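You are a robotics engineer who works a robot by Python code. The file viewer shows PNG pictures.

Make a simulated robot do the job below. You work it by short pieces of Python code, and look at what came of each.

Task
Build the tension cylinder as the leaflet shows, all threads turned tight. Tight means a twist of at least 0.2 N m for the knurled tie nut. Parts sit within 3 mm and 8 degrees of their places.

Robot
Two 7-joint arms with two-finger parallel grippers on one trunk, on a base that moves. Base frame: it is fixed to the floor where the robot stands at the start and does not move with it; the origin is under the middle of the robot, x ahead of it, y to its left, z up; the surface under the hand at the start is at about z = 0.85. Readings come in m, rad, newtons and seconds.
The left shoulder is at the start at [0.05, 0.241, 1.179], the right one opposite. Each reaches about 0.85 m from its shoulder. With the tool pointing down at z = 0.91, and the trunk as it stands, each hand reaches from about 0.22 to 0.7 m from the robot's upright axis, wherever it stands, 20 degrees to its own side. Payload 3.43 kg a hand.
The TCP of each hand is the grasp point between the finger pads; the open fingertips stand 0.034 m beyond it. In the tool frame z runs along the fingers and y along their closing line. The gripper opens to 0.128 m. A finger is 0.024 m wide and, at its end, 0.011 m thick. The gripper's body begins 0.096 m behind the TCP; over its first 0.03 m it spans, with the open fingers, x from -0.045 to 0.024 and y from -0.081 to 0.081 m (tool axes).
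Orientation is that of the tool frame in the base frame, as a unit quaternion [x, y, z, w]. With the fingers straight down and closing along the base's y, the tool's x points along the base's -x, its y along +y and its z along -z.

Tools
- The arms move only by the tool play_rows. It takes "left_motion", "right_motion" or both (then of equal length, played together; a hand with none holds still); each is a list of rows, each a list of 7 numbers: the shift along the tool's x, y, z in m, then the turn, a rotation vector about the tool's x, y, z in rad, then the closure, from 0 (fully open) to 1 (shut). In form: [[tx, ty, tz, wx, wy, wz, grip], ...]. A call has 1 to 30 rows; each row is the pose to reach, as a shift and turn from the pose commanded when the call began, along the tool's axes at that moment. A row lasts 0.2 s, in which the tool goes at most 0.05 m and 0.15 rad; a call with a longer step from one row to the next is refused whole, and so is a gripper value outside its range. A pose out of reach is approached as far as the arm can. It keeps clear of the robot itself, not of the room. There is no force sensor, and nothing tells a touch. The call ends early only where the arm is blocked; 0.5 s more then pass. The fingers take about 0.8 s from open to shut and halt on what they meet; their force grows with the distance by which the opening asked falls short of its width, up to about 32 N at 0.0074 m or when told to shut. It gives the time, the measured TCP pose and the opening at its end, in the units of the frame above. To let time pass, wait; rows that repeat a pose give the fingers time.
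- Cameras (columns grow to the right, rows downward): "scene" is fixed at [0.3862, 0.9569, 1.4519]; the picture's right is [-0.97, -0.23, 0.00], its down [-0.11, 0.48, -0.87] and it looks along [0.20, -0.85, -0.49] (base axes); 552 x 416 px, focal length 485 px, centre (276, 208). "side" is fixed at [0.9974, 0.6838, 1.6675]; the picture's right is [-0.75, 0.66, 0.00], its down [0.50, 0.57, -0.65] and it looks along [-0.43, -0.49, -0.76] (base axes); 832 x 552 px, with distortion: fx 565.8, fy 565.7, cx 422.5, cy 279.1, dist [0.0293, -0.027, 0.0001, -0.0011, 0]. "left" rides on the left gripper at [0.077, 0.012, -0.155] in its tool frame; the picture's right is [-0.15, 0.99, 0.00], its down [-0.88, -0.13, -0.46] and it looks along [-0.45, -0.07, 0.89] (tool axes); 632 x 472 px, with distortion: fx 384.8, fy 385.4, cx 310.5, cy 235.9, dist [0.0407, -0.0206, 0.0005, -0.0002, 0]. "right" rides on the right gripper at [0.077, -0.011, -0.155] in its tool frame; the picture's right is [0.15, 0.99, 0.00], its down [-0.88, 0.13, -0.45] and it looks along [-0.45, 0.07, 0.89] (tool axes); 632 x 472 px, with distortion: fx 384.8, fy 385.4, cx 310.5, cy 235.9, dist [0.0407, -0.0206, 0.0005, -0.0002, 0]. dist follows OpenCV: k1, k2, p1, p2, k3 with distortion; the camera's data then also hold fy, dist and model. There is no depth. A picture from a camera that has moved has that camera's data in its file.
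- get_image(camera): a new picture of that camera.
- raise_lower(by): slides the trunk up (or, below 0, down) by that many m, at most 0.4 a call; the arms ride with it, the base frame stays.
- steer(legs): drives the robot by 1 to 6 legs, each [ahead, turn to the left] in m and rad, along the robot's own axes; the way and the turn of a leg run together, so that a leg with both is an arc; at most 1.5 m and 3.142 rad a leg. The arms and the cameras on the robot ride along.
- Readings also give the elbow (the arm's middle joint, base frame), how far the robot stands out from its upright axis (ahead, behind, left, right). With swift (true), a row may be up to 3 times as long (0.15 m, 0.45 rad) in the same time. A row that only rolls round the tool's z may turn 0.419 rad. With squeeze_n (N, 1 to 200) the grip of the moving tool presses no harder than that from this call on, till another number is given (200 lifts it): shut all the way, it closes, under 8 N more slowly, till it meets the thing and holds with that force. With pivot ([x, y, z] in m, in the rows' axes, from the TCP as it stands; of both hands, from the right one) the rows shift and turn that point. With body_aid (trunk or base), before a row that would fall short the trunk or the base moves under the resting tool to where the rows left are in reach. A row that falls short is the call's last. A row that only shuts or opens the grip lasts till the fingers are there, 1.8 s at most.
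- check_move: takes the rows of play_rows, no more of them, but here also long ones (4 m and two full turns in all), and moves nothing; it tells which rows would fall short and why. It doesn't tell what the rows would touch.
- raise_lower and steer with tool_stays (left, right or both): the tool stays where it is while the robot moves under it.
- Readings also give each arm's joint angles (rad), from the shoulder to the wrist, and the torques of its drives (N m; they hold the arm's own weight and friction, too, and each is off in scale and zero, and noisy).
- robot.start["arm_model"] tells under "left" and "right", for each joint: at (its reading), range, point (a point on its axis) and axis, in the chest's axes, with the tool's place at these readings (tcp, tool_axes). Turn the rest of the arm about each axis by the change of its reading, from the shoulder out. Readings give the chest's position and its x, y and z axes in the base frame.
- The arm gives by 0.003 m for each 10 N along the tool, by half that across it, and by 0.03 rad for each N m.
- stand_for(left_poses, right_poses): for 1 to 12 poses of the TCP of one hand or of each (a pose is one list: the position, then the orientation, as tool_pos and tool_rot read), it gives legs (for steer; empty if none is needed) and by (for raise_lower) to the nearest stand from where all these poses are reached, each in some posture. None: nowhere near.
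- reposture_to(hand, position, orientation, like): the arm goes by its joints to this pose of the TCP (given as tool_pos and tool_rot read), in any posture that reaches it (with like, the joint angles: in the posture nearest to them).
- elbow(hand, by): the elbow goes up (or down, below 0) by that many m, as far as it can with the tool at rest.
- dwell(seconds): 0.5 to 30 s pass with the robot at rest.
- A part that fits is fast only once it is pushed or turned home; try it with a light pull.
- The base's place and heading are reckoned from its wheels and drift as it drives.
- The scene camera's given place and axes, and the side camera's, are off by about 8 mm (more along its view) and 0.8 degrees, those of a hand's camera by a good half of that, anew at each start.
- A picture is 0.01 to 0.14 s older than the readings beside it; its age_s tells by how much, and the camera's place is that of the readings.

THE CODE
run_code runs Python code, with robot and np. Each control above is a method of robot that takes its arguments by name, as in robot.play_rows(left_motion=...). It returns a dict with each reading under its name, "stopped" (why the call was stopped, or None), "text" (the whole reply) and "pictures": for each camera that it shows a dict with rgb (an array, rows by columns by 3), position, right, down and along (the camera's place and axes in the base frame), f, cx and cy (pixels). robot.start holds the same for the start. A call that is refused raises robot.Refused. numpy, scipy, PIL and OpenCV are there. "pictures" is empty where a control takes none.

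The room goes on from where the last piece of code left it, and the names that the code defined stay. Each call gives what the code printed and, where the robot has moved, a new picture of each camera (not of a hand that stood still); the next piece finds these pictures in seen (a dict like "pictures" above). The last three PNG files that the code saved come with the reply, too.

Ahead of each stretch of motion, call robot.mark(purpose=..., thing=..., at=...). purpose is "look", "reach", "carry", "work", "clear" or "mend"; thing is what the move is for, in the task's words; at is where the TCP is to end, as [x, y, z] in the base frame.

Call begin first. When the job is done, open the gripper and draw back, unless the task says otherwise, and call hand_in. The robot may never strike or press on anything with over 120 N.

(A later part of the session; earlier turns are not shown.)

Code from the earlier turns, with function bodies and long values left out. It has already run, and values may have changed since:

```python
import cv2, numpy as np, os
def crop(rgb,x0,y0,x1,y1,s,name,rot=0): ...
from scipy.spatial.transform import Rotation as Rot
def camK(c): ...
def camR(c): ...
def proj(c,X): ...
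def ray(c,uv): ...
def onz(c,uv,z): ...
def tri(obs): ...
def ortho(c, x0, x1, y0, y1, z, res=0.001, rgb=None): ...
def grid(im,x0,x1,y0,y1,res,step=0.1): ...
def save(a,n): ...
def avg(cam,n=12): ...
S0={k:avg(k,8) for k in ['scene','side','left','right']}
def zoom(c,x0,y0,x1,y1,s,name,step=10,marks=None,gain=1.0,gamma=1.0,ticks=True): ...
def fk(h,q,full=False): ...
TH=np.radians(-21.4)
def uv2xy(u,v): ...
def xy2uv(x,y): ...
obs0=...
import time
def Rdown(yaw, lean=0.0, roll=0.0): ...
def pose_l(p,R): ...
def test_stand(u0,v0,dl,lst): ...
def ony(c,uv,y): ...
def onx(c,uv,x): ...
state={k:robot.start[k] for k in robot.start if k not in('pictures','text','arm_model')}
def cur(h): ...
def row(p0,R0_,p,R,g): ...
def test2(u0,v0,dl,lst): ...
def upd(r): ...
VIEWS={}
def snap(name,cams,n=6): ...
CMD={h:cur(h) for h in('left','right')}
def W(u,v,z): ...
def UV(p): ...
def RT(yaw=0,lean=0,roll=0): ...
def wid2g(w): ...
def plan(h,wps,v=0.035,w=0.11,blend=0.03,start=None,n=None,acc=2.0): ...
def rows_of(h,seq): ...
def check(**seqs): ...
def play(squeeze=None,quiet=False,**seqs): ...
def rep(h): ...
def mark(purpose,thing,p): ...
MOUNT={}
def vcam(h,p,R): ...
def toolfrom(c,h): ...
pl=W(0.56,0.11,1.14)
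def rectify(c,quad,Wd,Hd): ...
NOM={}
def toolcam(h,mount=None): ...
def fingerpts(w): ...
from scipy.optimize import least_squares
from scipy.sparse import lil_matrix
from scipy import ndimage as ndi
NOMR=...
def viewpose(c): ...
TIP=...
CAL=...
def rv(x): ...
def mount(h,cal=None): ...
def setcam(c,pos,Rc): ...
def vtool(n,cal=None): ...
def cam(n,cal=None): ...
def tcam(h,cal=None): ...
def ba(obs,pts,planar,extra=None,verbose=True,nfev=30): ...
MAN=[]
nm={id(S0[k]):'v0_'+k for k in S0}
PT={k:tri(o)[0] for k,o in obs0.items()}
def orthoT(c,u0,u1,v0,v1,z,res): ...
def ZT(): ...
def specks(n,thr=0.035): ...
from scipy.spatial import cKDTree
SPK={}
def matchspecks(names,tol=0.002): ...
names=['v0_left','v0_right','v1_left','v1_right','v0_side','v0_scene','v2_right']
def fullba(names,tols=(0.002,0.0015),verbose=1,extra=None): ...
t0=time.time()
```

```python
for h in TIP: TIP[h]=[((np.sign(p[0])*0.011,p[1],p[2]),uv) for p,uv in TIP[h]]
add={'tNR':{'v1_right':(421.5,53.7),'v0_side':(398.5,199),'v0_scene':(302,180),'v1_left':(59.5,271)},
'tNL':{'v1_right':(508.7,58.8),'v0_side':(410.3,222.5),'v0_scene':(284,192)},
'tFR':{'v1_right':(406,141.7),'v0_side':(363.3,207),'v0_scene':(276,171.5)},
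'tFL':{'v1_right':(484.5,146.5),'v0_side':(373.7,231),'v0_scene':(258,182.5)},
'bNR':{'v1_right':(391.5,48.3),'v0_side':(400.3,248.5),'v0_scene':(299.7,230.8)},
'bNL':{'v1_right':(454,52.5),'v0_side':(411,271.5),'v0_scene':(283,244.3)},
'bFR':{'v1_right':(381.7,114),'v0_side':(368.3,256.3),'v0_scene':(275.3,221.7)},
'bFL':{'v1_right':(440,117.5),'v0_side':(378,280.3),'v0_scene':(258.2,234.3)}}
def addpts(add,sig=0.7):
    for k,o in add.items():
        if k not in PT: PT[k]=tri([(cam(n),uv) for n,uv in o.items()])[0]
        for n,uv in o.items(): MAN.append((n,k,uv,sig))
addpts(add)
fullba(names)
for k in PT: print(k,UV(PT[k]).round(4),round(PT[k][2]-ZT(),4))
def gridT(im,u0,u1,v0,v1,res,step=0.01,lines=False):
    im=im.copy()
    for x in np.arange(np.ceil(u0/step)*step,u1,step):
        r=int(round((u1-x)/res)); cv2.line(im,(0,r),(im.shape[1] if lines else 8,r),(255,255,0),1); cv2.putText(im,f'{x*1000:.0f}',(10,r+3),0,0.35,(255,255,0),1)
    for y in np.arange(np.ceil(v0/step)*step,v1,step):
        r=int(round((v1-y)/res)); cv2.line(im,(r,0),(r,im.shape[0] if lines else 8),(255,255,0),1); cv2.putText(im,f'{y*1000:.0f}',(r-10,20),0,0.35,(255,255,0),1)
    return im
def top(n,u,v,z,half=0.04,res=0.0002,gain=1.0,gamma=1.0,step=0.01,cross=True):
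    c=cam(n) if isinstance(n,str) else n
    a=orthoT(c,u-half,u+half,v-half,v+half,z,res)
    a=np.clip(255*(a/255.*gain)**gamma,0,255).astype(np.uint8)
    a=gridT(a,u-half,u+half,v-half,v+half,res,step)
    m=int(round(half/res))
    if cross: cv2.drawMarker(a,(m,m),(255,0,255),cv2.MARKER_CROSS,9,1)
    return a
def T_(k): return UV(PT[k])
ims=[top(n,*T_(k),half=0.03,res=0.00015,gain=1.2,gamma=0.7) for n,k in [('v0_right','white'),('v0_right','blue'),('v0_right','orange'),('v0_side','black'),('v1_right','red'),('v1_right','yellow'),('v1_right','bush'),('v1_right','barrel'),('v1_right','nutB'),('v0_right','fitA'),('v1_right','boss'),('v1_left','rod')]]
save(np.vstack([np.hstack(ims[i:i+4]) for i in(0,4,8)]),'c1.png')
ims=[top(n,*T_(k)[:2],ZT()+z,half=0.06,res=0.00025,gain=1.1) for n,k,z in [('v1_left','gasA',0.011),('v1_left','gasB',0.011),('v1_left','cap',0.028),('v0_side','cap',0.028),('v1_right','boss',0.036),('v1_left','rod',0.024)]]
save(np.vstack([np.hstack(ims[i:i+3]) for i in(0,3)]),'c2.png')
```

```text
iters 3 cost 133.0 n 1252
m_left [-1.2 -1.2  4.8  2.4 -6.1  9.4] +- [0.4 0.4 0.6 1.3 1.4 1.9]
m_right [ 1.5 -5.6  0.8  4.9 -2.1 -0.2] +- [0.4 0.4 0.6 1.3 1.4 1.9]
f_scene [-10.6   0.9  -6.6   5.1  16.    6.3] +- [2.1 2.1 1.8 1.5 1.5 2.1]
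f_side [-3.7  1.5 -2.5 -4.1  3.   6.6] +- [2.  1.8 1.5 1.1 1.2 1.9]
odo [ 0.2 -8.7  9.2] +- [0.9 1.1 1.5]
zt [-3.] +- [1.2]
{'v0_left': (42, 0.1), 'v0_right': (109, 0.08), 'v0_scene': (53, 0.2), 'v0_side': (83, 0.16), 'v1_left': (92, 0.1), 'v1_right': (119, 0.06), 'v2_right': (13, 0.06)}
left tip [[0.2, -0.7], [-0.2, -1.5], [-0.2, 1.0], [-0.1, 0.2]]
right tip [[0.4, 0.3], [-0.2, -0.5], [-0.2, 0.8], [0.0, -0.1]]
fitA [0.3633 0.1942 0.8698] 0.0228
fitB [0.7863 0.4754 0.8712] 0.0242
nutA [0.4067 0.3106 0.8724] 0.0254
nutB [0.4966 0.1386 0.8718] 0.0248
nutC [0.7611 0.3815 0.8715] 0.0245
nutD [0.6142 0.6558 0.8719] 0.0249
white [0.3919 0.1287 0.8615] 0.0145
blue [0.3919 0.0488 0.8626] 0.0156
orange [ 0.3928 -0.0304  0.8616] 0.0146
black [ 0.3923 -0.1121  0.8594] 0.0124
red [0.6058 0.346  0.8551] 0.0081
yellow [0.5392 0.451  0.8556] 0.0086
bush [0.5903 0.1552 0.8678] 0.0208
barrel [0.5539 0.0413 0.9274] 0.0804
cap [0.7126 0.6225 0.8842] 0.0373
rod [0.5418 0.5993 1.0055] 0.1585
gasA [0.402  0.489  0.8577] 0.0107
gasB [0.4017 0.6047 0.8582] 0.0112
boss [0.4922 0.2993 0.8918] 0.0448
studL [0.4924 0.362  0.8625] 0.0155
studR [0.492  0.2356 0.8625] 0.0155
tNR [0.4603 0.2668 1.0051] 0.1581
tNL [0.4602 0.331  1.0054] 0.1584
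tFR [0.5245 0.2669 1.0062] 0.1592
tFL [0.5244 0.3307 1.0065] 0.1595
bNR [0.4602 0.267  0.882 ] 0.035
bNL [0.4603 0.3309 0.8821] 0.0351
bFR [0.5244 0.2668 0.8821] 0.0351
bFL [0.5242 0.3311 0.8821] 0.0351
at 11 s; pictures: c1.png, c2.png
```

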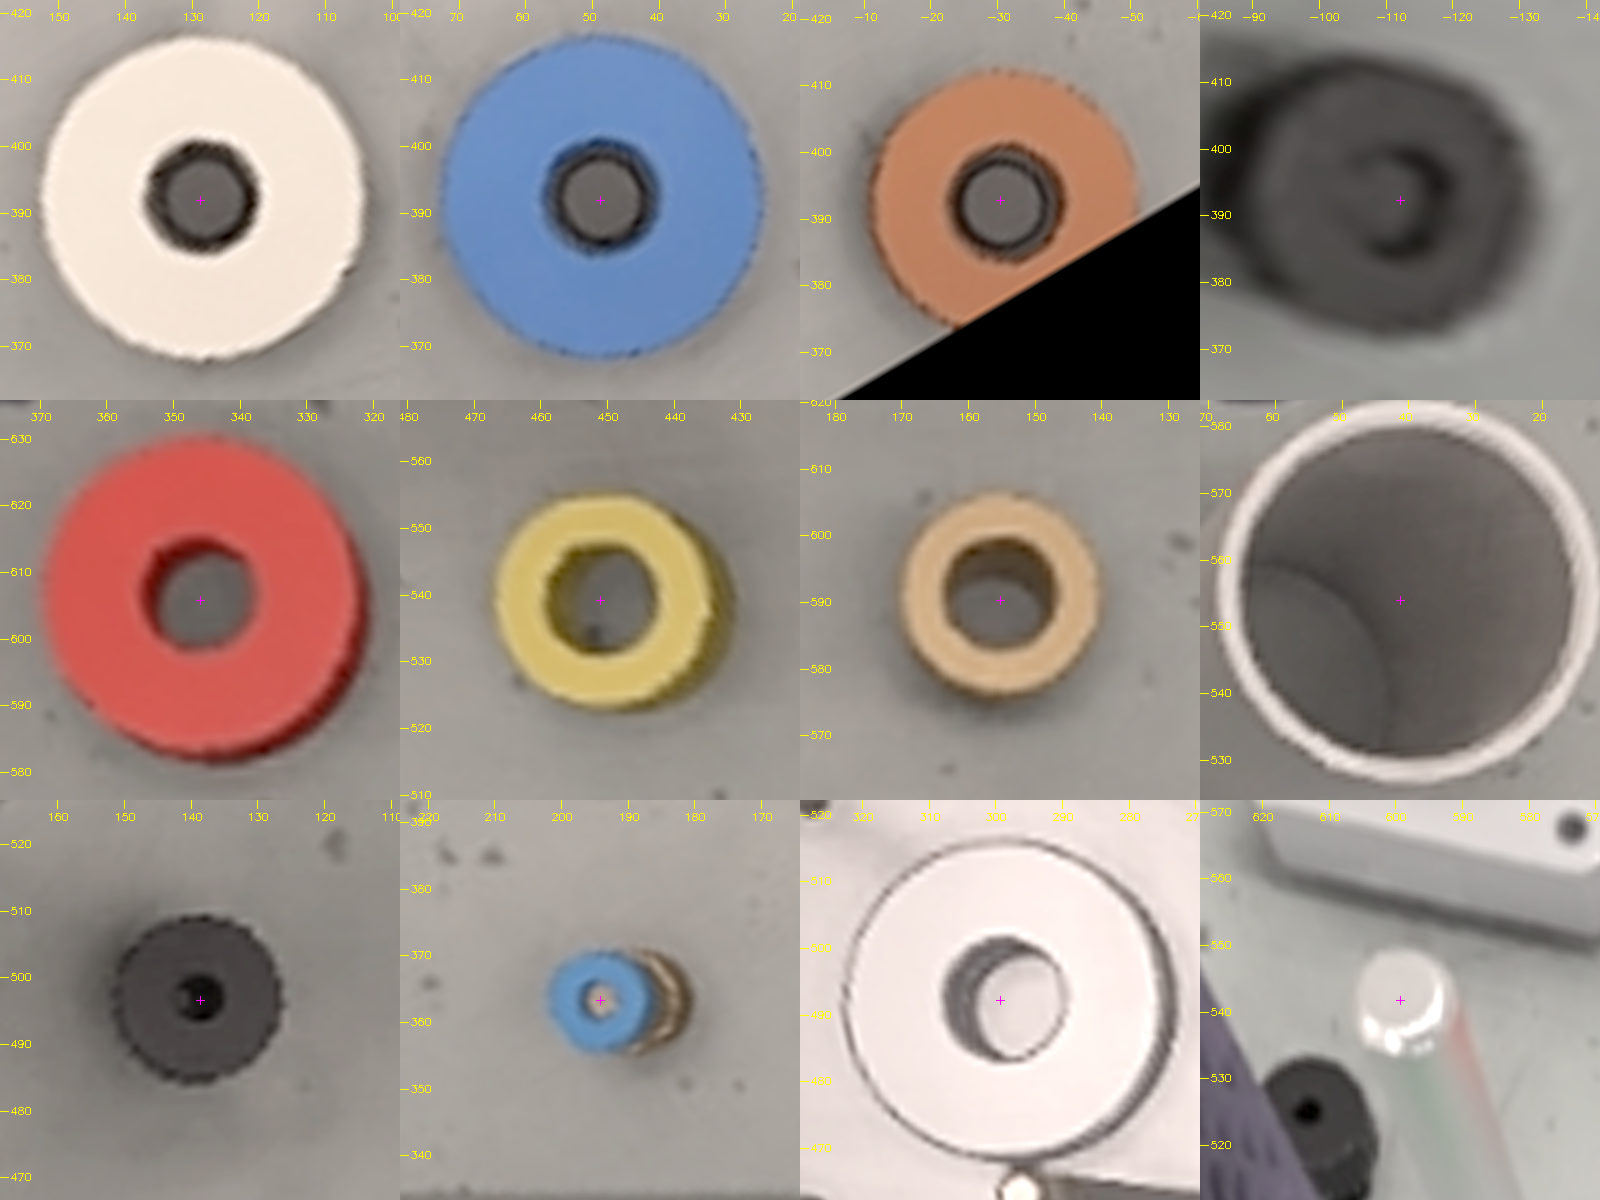

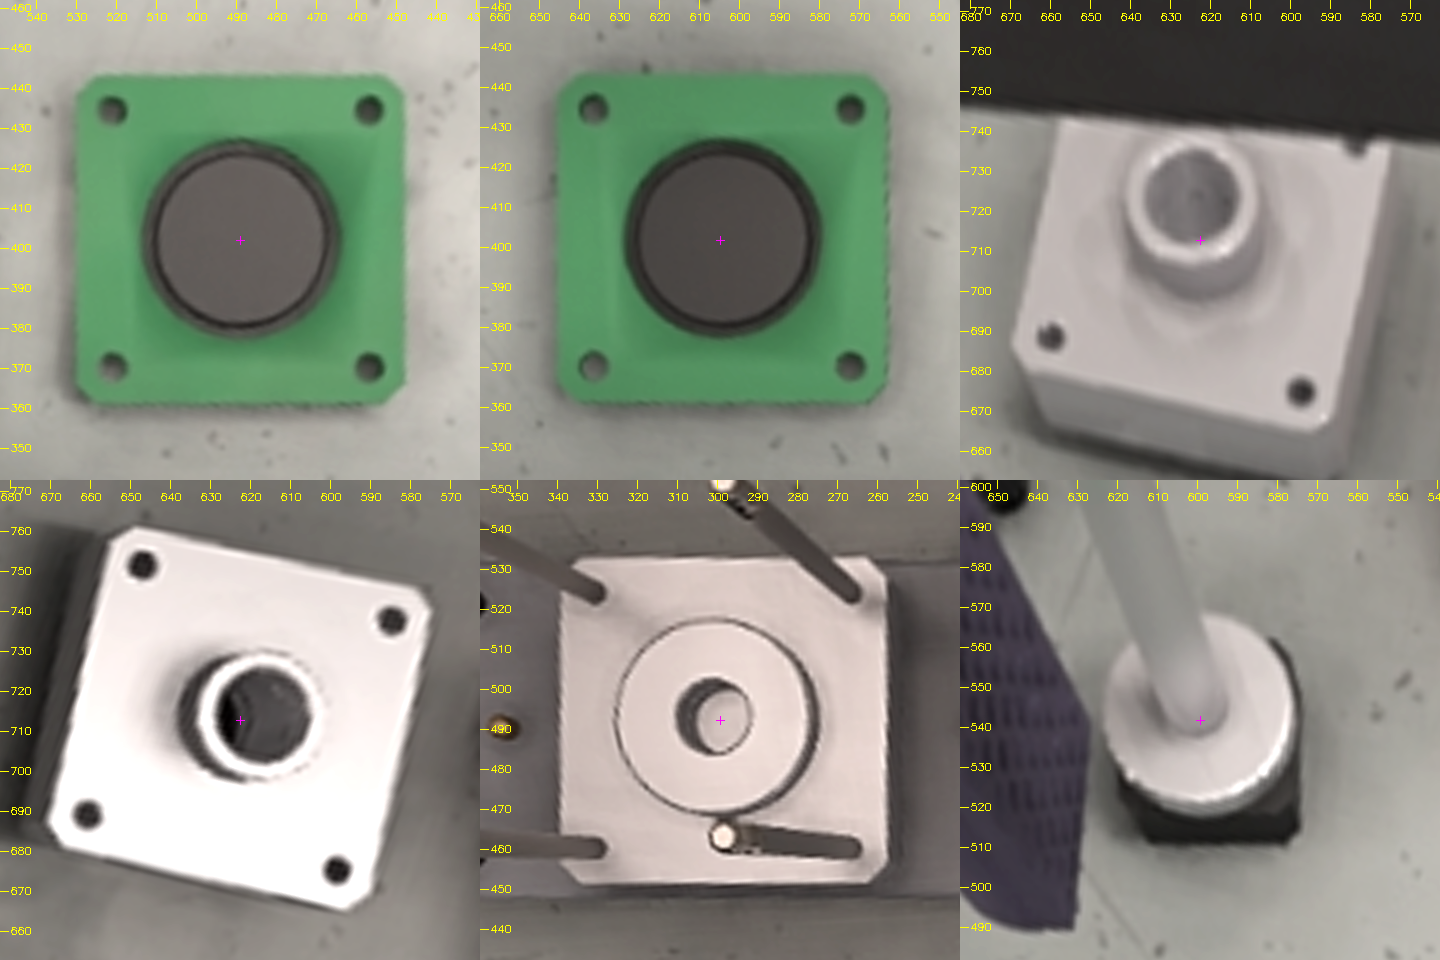

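```python
def tcp_at(pt,R,d): return np.asarray(pt)-R[:,2]*d      # TCP so that the point d beyond the TCP lies at pt
def grab(name,cams,n=6):
    snap(name,cams,n)
    for k in cams:
        c=VIEWS[name+'_'+k]
        if k in NOM:
            c['tp'],c['tR']=viewpose(c); c['cmd']=(CMD[k][0].copy(),CMD[k][1].copy()); c['q']=list(state[k+'_joint angles'])
UP=np.array([0,0,1.0])
Rf=RT(0,-12)
fa=T_('fitA')
gp=W(fa[0],fa[1],ZT()+0.009)
pg=tcp_at(gp,Rf,0.034)
ph=pg+UP*0.035
s=plan('right',[(W(0.39,0.185,1.0),RT(0,-6),wid2g(0.045)),(ph,Rf,wid2g(0.04))])
print(len(s),check(right=s))
# and the onward way
Rp=RT(-90,-12); pp=tcp_at(W(0.492,0.2357,ZT()+0.016),Rp,0.034)
s2=plan('right',[(ph,Rf),(pg,Rf),(pg+UP*0.04,Rf),(pp+UP*0.04,Rp),(pp,Rp)])
print(check(right=s2))
```

```text
11 every row is in reach
every row is in reach
at 11 s; pictures: scene, side
```

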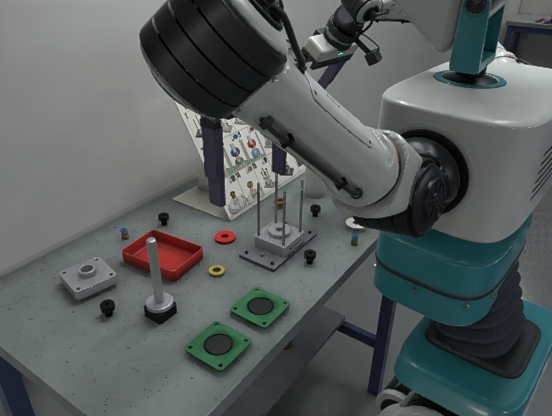

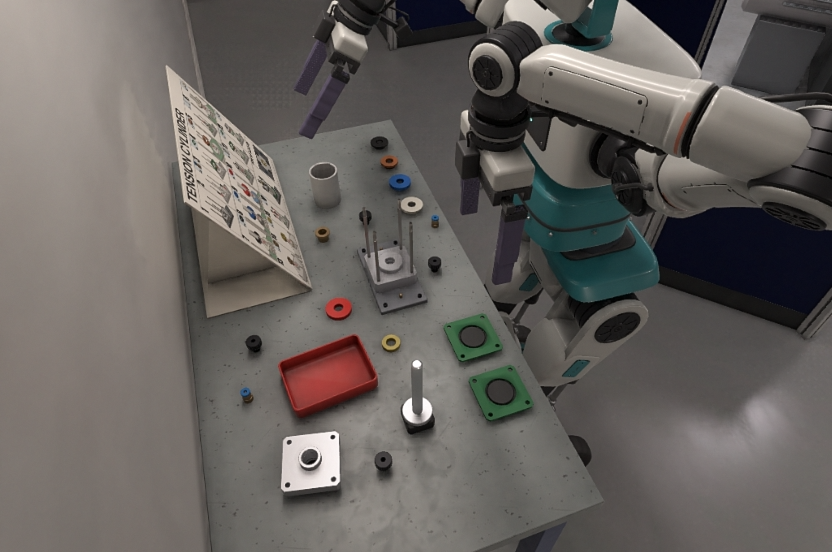

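```python
mark('reach','near fitting',pg)
r=play(right=s)
grab('v3',['right'])
names.append('v3_right')
c=cam('v3_right')
print(proj(c,PT['fitA']))
x,y=proj(c,PT['fitA']).astype(int)
zoom(c,x-70,y-60,x+70,y+90,7,'c1.png',10,marks=proj(c,PT['fitA']),gain=1.2,gamma=0.8)
```

```text
right uvz [0.3704 0.1913 0.9227] err mm [ 0.  -2.8 -1.6] rot err [-1.7 -3.1 -2.7] w 0.0396 q [1.656, 0.492, -1.738, 2.164, -1.372, 1.424, -1.587] tau [10.17, -0.3, 5.27, -0.63, 0.25, -0.04, 0.18] t 13.6
[324.62068714 200.48723521]
at 14 s; pictures: scene, right, side, c1.png
```

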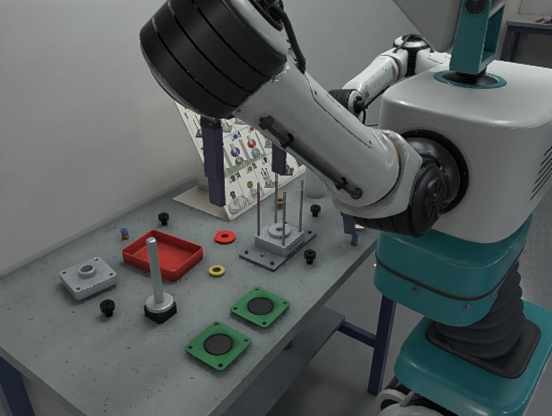

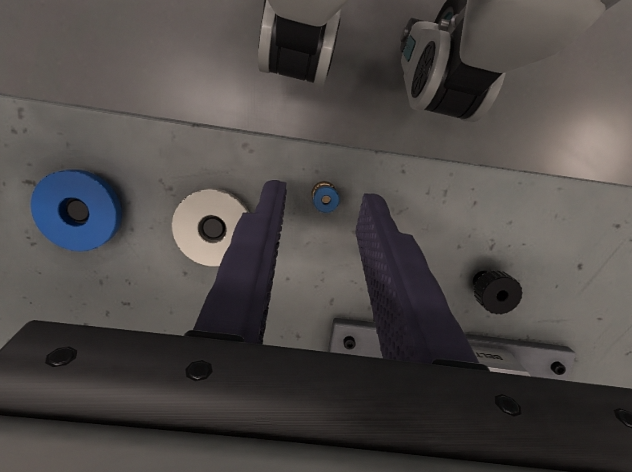

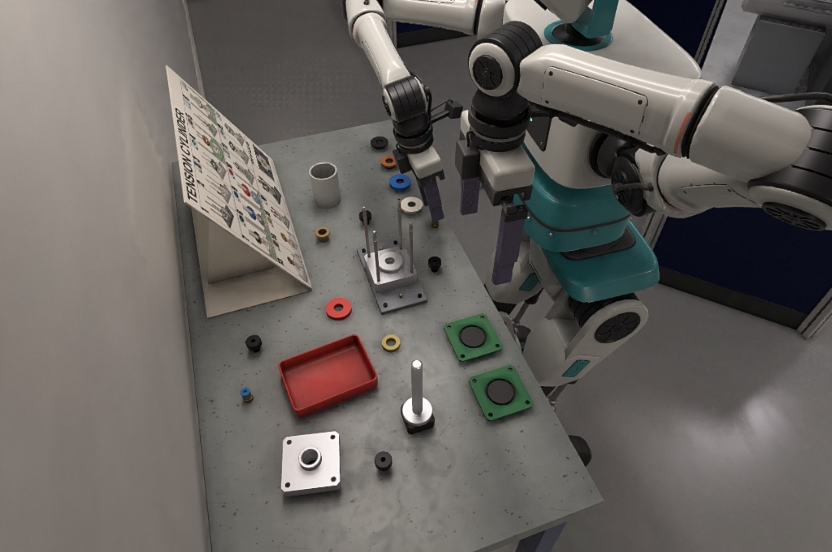

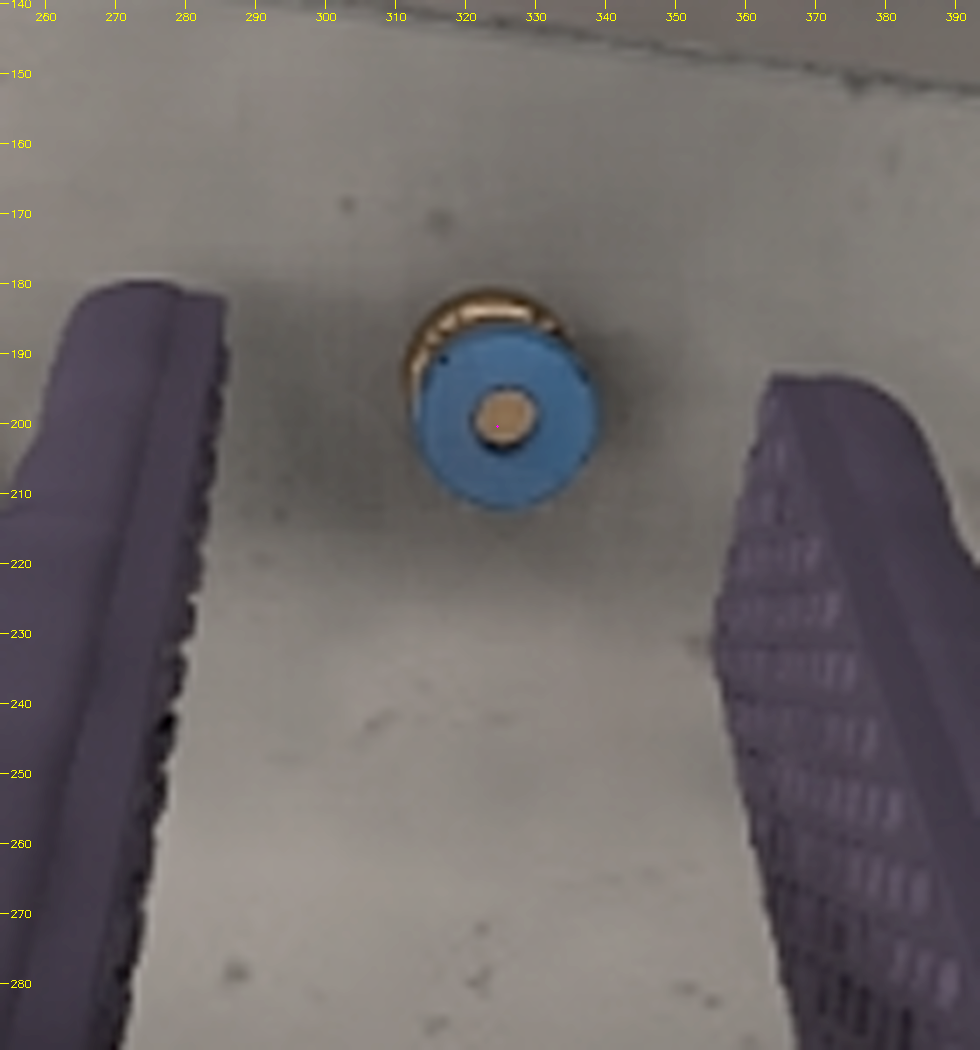

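```python
TIP['right']+=[((0.011,-0.0198,0.034),(285.7,182.3)),((0.011,0.0198,0.034),(363.5,193.3)),((-0.011,0.0198,0.034),(355.3,231.5))]
def sample(img,uv):
    uv=np.asarray(uv,np.float32); sh=uv.shape[:-1]; q=uv.reshape(-1,2)
    return np.stack([ndi.map_coordinates(img[...,k],[q[:,1],q[:,0]],order=1,mode='nearest') for k in range(img.shape[2])],-1).reshape(sh+(img.shape[2],))
def circ3(C,r,ang,N=None):
    # horizontal circle; ang measured in bench axes (0 = +u, 90 = +v)
    a=np.radians(ang)+TH; d=np.stack([np.cos(a),np.sin(a),0*a],-1)
    if N is not None: d=d@N.T
    return np.asarray(C)+r*d
def edgepts(c,P3,P3o,search=2.5,sign=0,chan=None,minstr=2.0):
    """for model points P3 (P3o: points a bit outward), find the strongest edge along the normal"""
    img=c['rgb'].astype(np.float32)
    if chan is not None: img=(img@np.array(chan,np.float32))[...,None]
    img=cv2.GaussianBlur(img,(0,0),0.6).reshape(img.shape)
    p=proj(c,P3); t=np.gradient(p,axis=0); n=np.c_[t[:,1],-t[:,0]]; n/=np.linalg.norm(n,axis=1)[:,None]+1e-9
    n*=np.sign(((proj(c,P3o)-p)*n).sum(1))[:,None]
    ts=np.arange(-search-0.5,search+0.51,0.1)
    prof=sample(img,p[:,None]+ts[None,:,None]*n[:,None])
    g=(prof[:,10:]-prof[:,:-10]); tt=ts[5:-5]
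    m=np.linalg.norm(g,axis=2) if sign==0 else np.maximum(sign*g.mean(2),0)
    k=m.argmax(1); st=m.max(1); out=np.zeros(len(p))
    for i in range(len(p)):
        w=np.maximum(m[i]-0.7*st[i],0); lab,_=ndi.label(w>0); w=w*(lab==lab[k[i]]); out[i]=(w*tt).sum()/(w.sum()+1e-9)
    H,Wd=img.shape[:2]
    ok=(st>minstr)&(k>0)&(k<len(tt)-1)&(p[:,0]>3)&(p[:,0]<Wd-4)&(p[:,1]>3)&(p[:,1]<H-4)
    return p+out[:,None]*n,n,ok
def fitcirc(c,C,r,arcs=((0,360),),search=2.5,sign=0,chan=None,fixr=False,iters=3,minstr=2.0):
    """fits centre (at the given height) and radius of a level circle; returns centre, r, rms px, edge pixels"""
    C=np.array(C,float)
    for it in range(iters):
        E=[]
        for a0,a1 in arcs:
            ang=np.linspace(a0,a1,max(6,int((a1-a0)/4)))
            e,n,ok=edgepts(c,circ3(C,r,ang),circ3(C,r*1.1,ang),search if it==0 else min(search,1.8),sign,chan,minstr); E.append(e[ok])
        E=np.vstack(E); X=onz(c,E,C[2])[:,:2]; sc_=np.linalg.norm(C-c['position'])/c['f']
        f=lambda x:(np.linalg.norm(X-x[:2],axis=1)-(r if fixr else x[2]))/sc_
        o=least_squares(f,np.r_[C[:2],r],loss='cauchy',f_scale=0.25,x_scale=0.001)
        C[:2]=o.x[:2]; r=r if fixr else o.x[2]
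    return C,r,float(np.median(np.abs(f(o.x)))),E
c=cam('v3_right')
C,rr,e,E=fitcirc(c,PT['fitA'],0.0075,chan=(-1,0,1),sign=-1,search=4); print(UV(C),rr,e,proj(c,C))
MAN.append(('v3_right','fitA',tuple(proj(c,C)),0.3))
for k,rad,ch in(('white',0.024,(1,1,1)),('blue',0.024,(-1,0,1))):
    C,rr,e,E=fitcirc(c,PT[k],rad,arcs=((-60,60),(110,290)) if k=='white' else ((-120,60),),chan=ch,sign=-1,search=4); print(k,UV(C),rr,e)
fullba(names)
p,R=vtool('v3_right'); print(UV(p),(UV(p)-UV(CMD['right'][0]))*1000,Rot.from_matrix(R@CMD['right'][1].T).as_rotvec()*1000,T_('fitA'),ZT())
```

```text
[0.36250364 0.19466652 0.86980995] 0.007591782149011592 0.1318858142097898 [325.70277522 199.2264535 ]
white [0.39144623 0.12925246 0.86148709] 0.023890767141898542 0.15404212006233617
blue [0.39150783 0.04948153 0.86260712] 0.02412532459657552 0.04209846895684051
iters 3 cost 151.2 n 1372
m_left [-1.2 -1.1  4.9  2.4 -6.2 10. ] +- [0.4 0.4 0.6 1.2 1.4 1.8]
m_right [ 1.4 -5.5  0.8  5.4 -2.   0.3] +- [0.4 0.3 0.6 1.1 1.2 1.6]
f_scene [-10.    1.4  -6.7   5.1  15.9   5.6] +- [1.9 1.8 1.7 1.5 1.5 1.8]
f_side [-3.1  1.5 -2.5 -4.2  3.   5.9] +- [1.9 1.6 1.4 1.1 1.2 1.6]
odo [-0.  -8.3  8.9] +- [0.8 1.  1.4]
zt [-3.3] +- [1.]
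{'v0_left': (44, 0.12), 'v0_right': (119, 0.08), 'v0_scene': (53, 0.2), 'v0_side': (83, 0.16), 'v1_left': (93, 0.11), 'v1_right': (120, 0.07), 'v2_right': (13, 0.06), 'v3_right': (33, 0.07)}
left tip [[0.1, -0.6], [-0.3, -1.4], [-0.2, 1.0], [-0.1, 0.2]]
right tip [[0.5, 0.2], [-0.1, -0.5], [-0.0, 0.7], [0.2, -0.2], [1.3, 0.5], [-0.8, 0.3], [-1.0, -0.4]]
[0.37114491 0.1910919  0.92358379] [ 0.75558744 -3.06362456 -0.67077704] [-2.08400686 -3.28096201 -3.17159902] [0.3629641  0.19434124 0.86944811] 0.8466971678659858
at 14 s; pictures: none, as the robot has not moved
```

```python
def rebase(h,n): CMD[h]=vtool(n)
def hold(h,seq,g,n=1): 
    p,R=(seq[-1][0],seq[-1][1]) if seq else CMD[h]
    return list(seq)+[(p,R,g)]*n
rebase('right','v3_right')
fa=T_('fitA'); gp=W(fa[0],fa[1],ZT()+0.0165); pg=tcp_at(gp,Rf,0.028)
s=hold('right',plan('right',[(pg,Rf,None)],v=0.015),1.0)
r=play(right=s)
grab('v4',['right']); names.append('v4_right')
c=cam('v4_right'); x,y=proj(c,PT['fitA']).astype(int)
zoom(c,x-70,y-60,x+70,y+90,7,'c1.png',10,marks=proj(c,PT['fitA']),gain=1.2,gamma=0.8)
```

```text
right uvz [0.3684 0.1978 0.892 ] err mm [-0.3  3.4  1.4] rot err [3.3 8.1 5.1] w 0.0138 q [1.59, 0.464, -1.787, 2.135, -1.445, 1.384, -1.593] tau [10.18, -0.47, 4.31, -0.18, 0.14, -0.04, 0.21] t 15.6
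at 16 s; pictures: scene, right, side, c1.png
```

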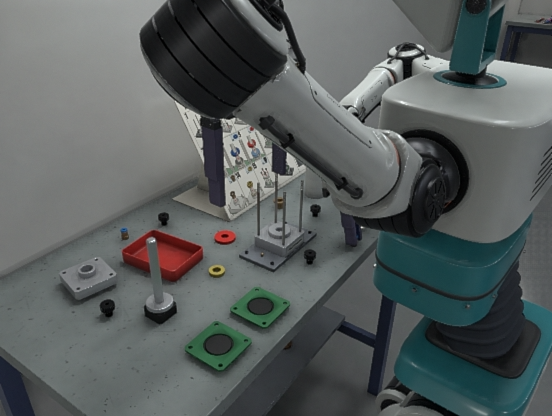

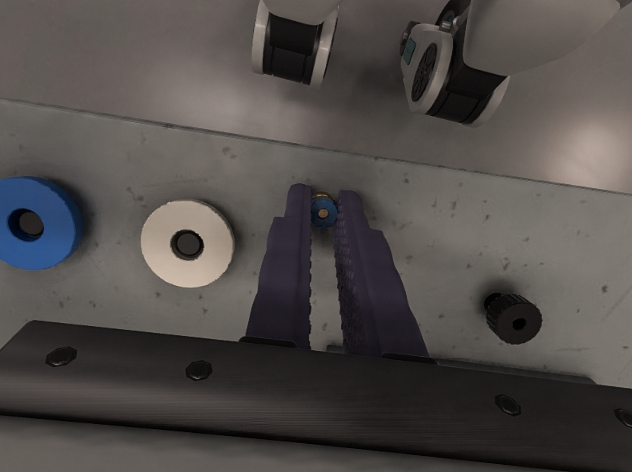

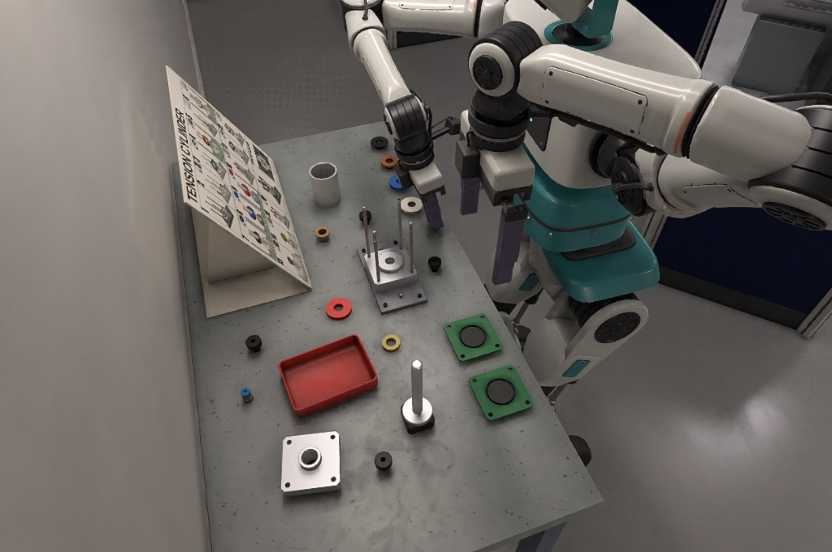

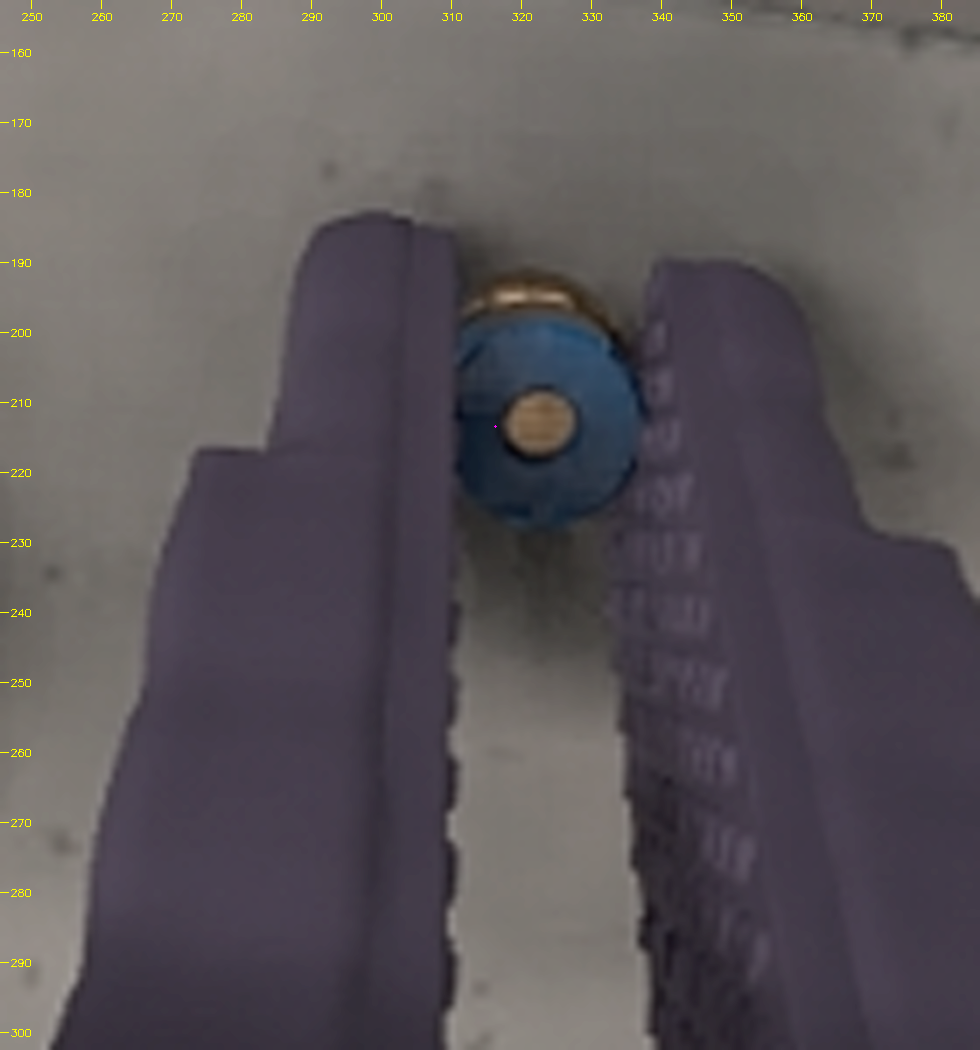

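```python
def retrack(h,pa,Ra,pb,Rb):
    # the pose tracked as (pa,Ra) is really (pb,Rb)
    D=Rb@Ra.T; p,R=CMD[h]; CMD[h]=(D@(p-pa)+pb,D@R)
pa,Ra=vtool('v3_right'); retrack('right',pa,Ra,*VIEWS['v3_right']['cmd'])
VIEWS['v4_right']['cmd']=CMD['right']
fullba(names,verbose=0)
def verr(n):
    p,R=vtool(n); pc,Rc=VIEWS[n]['cmd']
    e=Rot.from_matrix(R@Rc.T).as_rotvec(); tip=(p+R[:,2]*0.03)-(pc+Rc[:,2]*0.03)
    print(n,'tcp',UV(p).round(4),'tip err uvz mm',(UV(tip)*1000).round(2),'rot err uvz mrad',(UV(e)*1000).round(1),'vs readings',(UV(CAL['p_'+n][:3])*1000).round(1),(UV(CAL['p_'+n][3:])*1000).round(1))
VIEWS['v2_right']['cmd']=(pl,RT(-8,34))
for n in['v2_right','v3_right','v4_right']: verr(n)
c=cam('v4_right')
C,rr,e,E=fitcirc(c,PT['fitA']+W(0,0.003,0),0.0075,arcs=((-50,50),(130,230)),chan=(-1,0,1),sign=-1,search=4); print(UV(C),rr,e,proj(c,C))
p,R=vtool('v4_right'); print('top in tool',R.T@(C-p))
Ch,rr,e,E=fitcirc(c,C,0.0027,chan=(-1,0,1),sign=1,search=3); print(UV(Ch),rr,e,proj(c,Ch))
```

```text
v2_right tcp [0.5608 0.1098 1.1408] tip err uvz mm [ 0.77 -0.12  0.79] rot err uvz mrad [1.2 0.7 1.6] vs readings [-0.7  0.2 -0.3] [0.1 1.  0.3]
v3_right tcp [0.371  0.1913 0.9237] tip err uvz mm [ 0.69 -2.85 -0.53] rot err uvz mrad [-0.8 -3.7 -3.3] vs readings [ 0.1 -0.   0.3] [-0.6 -0.   0.3]
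v4_right tcp [0.3693 0.197  0.8926] tip err uvz mm [ 1.22 -0.41  1.36] rot err uvz mrad [1.3 5.3 1.7] vs readings [ 0.5 -0.4 -0.3] [ 0.3 -0.   0.1]
[0.36276447 0.19650547 0.8697447 ] 0.007901411821414272 0.1921572819903798 [321.59379594 213.01822565]
top in tool [ 0.00140048 -0.00049861  0.02371771]
[0.36261665 0.19701688 0.8697447 ] 0.0022857666342413208 0.1049251155412019 [322.6396188  212.87559455]
at 16 s; pictures: none, as the robot has not moved
```

```python
HELD={}
def set_held(h,n,Cw,axis=UP):
    p,R=vtool(n); HELD[h]={'pt':R.T@(np.asarray(Cw)-p),'R':R.copy()}   # R: tool orientation at which the part is level (yaw as at the grasp)
def yawof(R):
    y=R[:,1]; return np.degrees(np.arctan2(y[1],y[0])-np.pi/2-TH)
def place_pose(h,target,yaw):
    H=HELD[h]; R=rv([0,0,np.radians(yaw-yawof(H['R']))])@H['R']
    return np.asarray(target)-R@H['pt'],R
set_held('right','v4_right',(C+Ch)/2+W(0,0.0002,0)); print(HELD['right']['pt'])
A=np.mean([T_(k) for k in['tNR','tNL','tFR','tFL','bNR','bNL','bFR','bFL']],0)[:2]; print(A,T_('studR'),T_('studL'),T_('boss'))
FH=0.023
pp,Rp=place_pose('right',W(A[0],A[1]-0.063,ZT()+0.0155+0.006+FH),-90)
p0,R0_=CMD['right']
s=plan('right',[(p0+UP*0.04,R0_,1.0,0.02),(np.r_[pp[:2],p0[2]+0.055],Rp,1.0),(pp,Rp,1.0,0.015)],w=0.13)
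print(len(s),check(right=s))
mark('carry','near fitting',pp-UP*0.014)
r=play(right=s)
grab('v5',['right']); names.append('v5_right')
c=cam('v5_right')
zoom(c,170,0,470,300,4,'c1.png',10,marks=proj(c,[PT[k] for k in['studR','boss','tNR','tFR','bNR','bFR']]),gain=1.2,gamma=0.8)
```

```text
[ 1.47026184e-03 -4.25475687e-05  2.37341986e-02]
[0.4920609  0.29907833] [0.49164276 0.23579753 0.86246951] [0.49221731 0.36218011 0.86246897] [0.49197417 0.29945903 0.89180898]
19 every row is in reach
right uvz [0.4935 0.2307 0.9156] err mm [1.4 1.2 1.2] rot err [-1.6  1.1 -5.9] w 0.0137 q [1.674, 0.476, -1.805, 1.906, -1.492, 1.152, -0.251] tau [11.34, 0.39, 6.07, -0.85, -0.03, -0.48, 0.15] t 19.9
at 20 s; pictures: scene, right, side, c1.png
```

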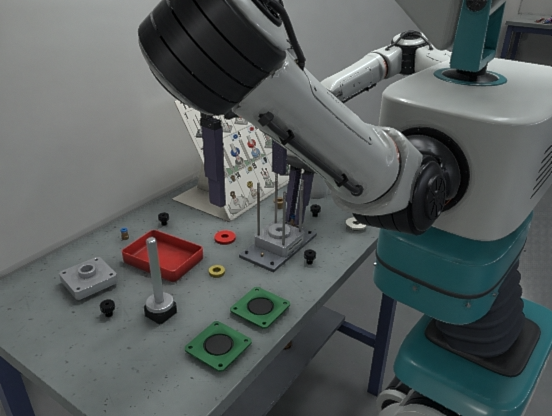

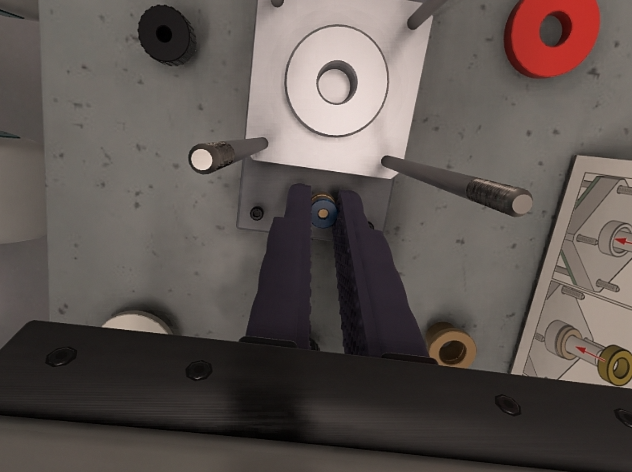

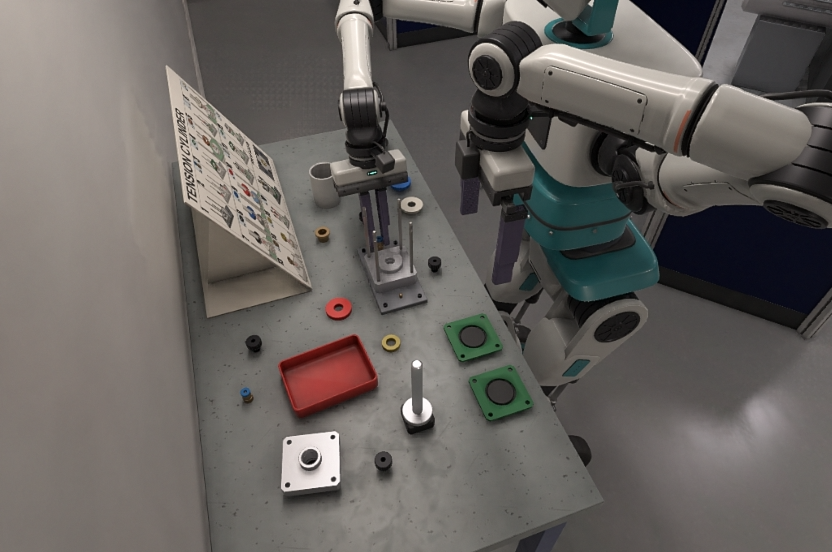

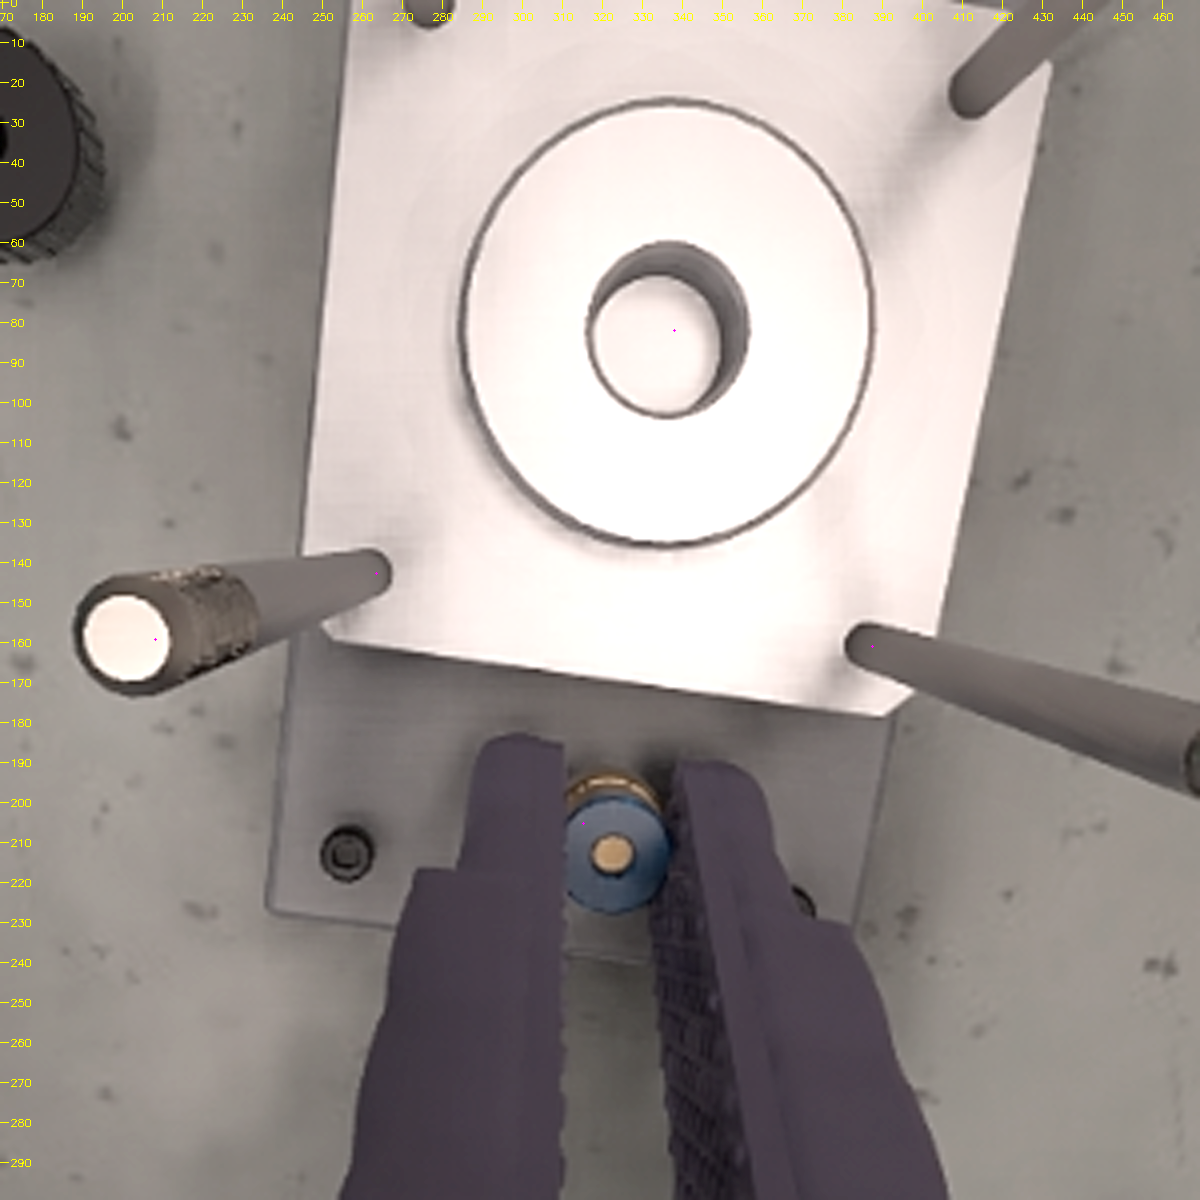

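```python
def setobs(n,k,uv,sig):
    MAN[:]=[m for m in MAN if not(m[0]==n and m[1]==k)]+[(n,k,tuple(map(float,uv)),sig)]
def refine(n,k,r,seed=None,sig=0.25,show=True,**kw):
    c=cam(n); C0=PT[k] if seed is None else onz(c,seed,PT[k][2])
    C,rr,e,E=fitcirc(c,C0,r,**kw); setobs(n,k,proj(c,C),sig)
    if show: print(n,k,proj(c,C).round(2),UV(C).round(4),'r',round(rr*1000,2),'e',round(e,2),len(E))
refine('v5_right','tNR',0.0019,(201,158.5),sign=-1)
refine('v5_right','tFR',0.0019,(522,204),sign=-1)
refine('v5_right','boss',0.0235,(336,82),sign=-1)
refine('v1_right','boss',0.0235,sign=-1,search=1.2)
for k in['tNR','tNL','tFR','tFL']: refine('v1_right',k,0.0019,sign=-1,search=1.5)
for k in['studR','studL']: refine('v1_right',k,0.0016,sign=-1,search=1.2)
setobs('v5_right','bNR',(261.3,143),0.5); setobs('v5_right','bFR',(386.3,160.7),0.5);setobs('v5_right','bFL',(412,22.5),0.5)
MAN[:]=[(n,k,uv,(1.5 if k=='boss' and n.startswith('v0') else s_)) for n,k,uv,s_ in MAN]
fullba(names)
for k in['tNR','tNL','tFR','tFL','bNR','bNL','bFR','bFL','studR','studL','boss']: print(k,T_(k).round(4),round(PT[k][2]-ZT(),4))
for n in['v2_right','v3_right','v4_right','v5_right']: verr(n)
c=cam('v5_right'); p,R=vtool('v5_right'); Cw=p+R@HELD['right']['pt']
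Ch,rr,e,E=fitcirc(c,Cw,0.0024,chan=(-1,0,1),sign=1,search=3); print(UV(Cw),UV(Ch),rr,e,proj(c,Ch))
Cb,rr,e,E=fitcirc(c,Cw,0.0076,arcs=((40,140),(220,320)),chan=(-1,0,1),sign=-1,search=3); print(UV(Cb),rr,e,proj(c,Cb))
zoom(c,295,175,350,240,16,'c1.png',5,marks=np.vstack([proj(c,circ3(Cb-UP*dz,r_,np.arange(0,360,10))) for dz,r_ in((0,0.0075),(0.015,0.0085),(0.023,0.0085))]),gain=1.4,gamma=0.8)
```

```text
v5_right tNR [201.18 159.21] [0.4586 0.2668 1.0051] r 2.04 e 0.08 90
v5_right tFR [521.76 203.82] [0.5237 0.2668 1.0062] r 2.0 e 0.09 90
v5_right boss [336.5   82.48] [0.4913 0.2992 0.8918] r 23.27 e 0.05 90
v1_right boss [418.42  85.4 ] [0.492  0.2988 0.8918] r 23.02 e 0.09 90
v1_right tNR [421.85  53.72] [0.4602 0.2673 1.0051] r 1.88 e 0.07 90
v1_right tNL [508.92  59.06] [0.4602 0.3315 1.0054] r 1.69 e 0.06 90
v1_right tFR [406.04 141.61] [0.5242 0.267  1.0062] r 1.88 e 0.09 90
v1_right tFL [484.56 146.48] [0.5243 0.3309 1.0065] r 1.69 e 0.05 90
v1_right studR [355.18  78.89] [0.4921 0.236  0.8625] r 1.55 e 0.06 90
v1_right studL [469.07  86.02] [0.4921 0.3621 0.8625] r 1.64 e 0.07 90
iters 3 cost 182.8 n 1635
m_left [-1.1 -1.1  4.7  2.3 -6.4 10.4] +- [0.4 0.4 0.6 1.2 1.4 1.7]
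m_right [ 1.6 -5.4  0.7  5.6 -2.6  0.8] +- [0.3 0.3 0.5 0.8 1.  1.5]
f_scene [-9.7  1.3 -6.3  5.2 16.   5. ] +- [1.8 1.6 1.7 1.5 1.5 1.7]
f_side [-3.1  0.9 -2.3 -3.9  3.1  5.2] +- [1.7 1.5 1.3 1.1 1.2 1.5]
odo [-0.1 -7.8  8.7] +- [0.7 0.9 1.3]
zt [-2.7] +- [0.8]
{'v0_left': (44, 0.13), 'v0_right': (123, 0.1), 'v0_scene': (53, 0.21), 'v0_side': (83, 0.16), 'v1_left': (93, 0.11), 'v1_right': (128, 0.07), 'v2_right': (14, 0.09), 'v3_right': (47, 0.06), 'v4_right': (33, 0.06), 'v5_right': (51, 0.07)}
left tip [[0.2, -0.5], [-0.1, -1.4], [-0.3, 0.9], [-0.2, 0.1]]
right tip [[0.4, 0.3], [-0.2, -0.5], [-0.2, 0.7], [0.0, -0.2], [1.2, 0.6], [-1.0, 0.3], [-1.2, -0.4]]
tNR [0.4598 0.267  1.0064] 0.159
tNL [0.46   0.3314 1.0059] 0.1586
tFR [0.5239 0.267  1.007 ] 0.1597
tFL [0.524  0.3309 1.0069] 0.1595
bNR [0.4596 0.267  0.8825] 0.0352
bNL [0.4599 0.3312 0.8825] 0.0352
bFR [0.5239 0.267  0.8825] 0.0352
bFL [0.5236 0.3309 0.8822] 0.0348
studR [0.4918 0.236  0.8628] 0.0154
studL [0.492  0.3621 0.8628] 0.0155
boss [0.4919 0.299  0.8916] 0.0442
v2_right tcp [0.5606 0.1099 1.1408] tip err uvz mm [ 0.61 -0.06  0.79] rot err uvz mrad [1.4 0.8 1.9] vs readings [-0.8  0.3 -0.3] [0.3 1.  0.7]
v3_right tcp [0.3709 0.1914 0.9238] tip err uvz mm [ 0.59 -2.77 -0.47] rot err uvz mrad [-0.7 -3.6 -3.4] vs readings [0.  0.  0.4] [-0.5  0.1  0.2]
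v4_right tcp [0.3692 0.1971 0.8927] tip err uvz mm [ 1.15 -0.32  1.44] rot err uvz mrad [1.4 5.6 1.5] vs readings [ 0.4 -0.3 -0.2] [ 0.3  0.2 -0. ]
v5_right tcp [0.4944 0.2309 0.9152] tip err uvz mm [2.36 1.38 0.78] rot err uvz mrad [-1.8  0.6 -4.9] vs readings [ 0.6 -0.2 -0.4] [-0.9  0.5  0.2]
[0.49442782 0.23747225 0.89228826] [0.49458908 0.23754564 0.89228826] 0.002265108312027733 0.10882642364226347 [322.66337802 212.94853996]
[0.49431451 0.23754501 0.89228826] 0.007786366977252822 0.14993164715826232 [322.12574538 212.87841829]
at 20 s; pictures: c1.png
```

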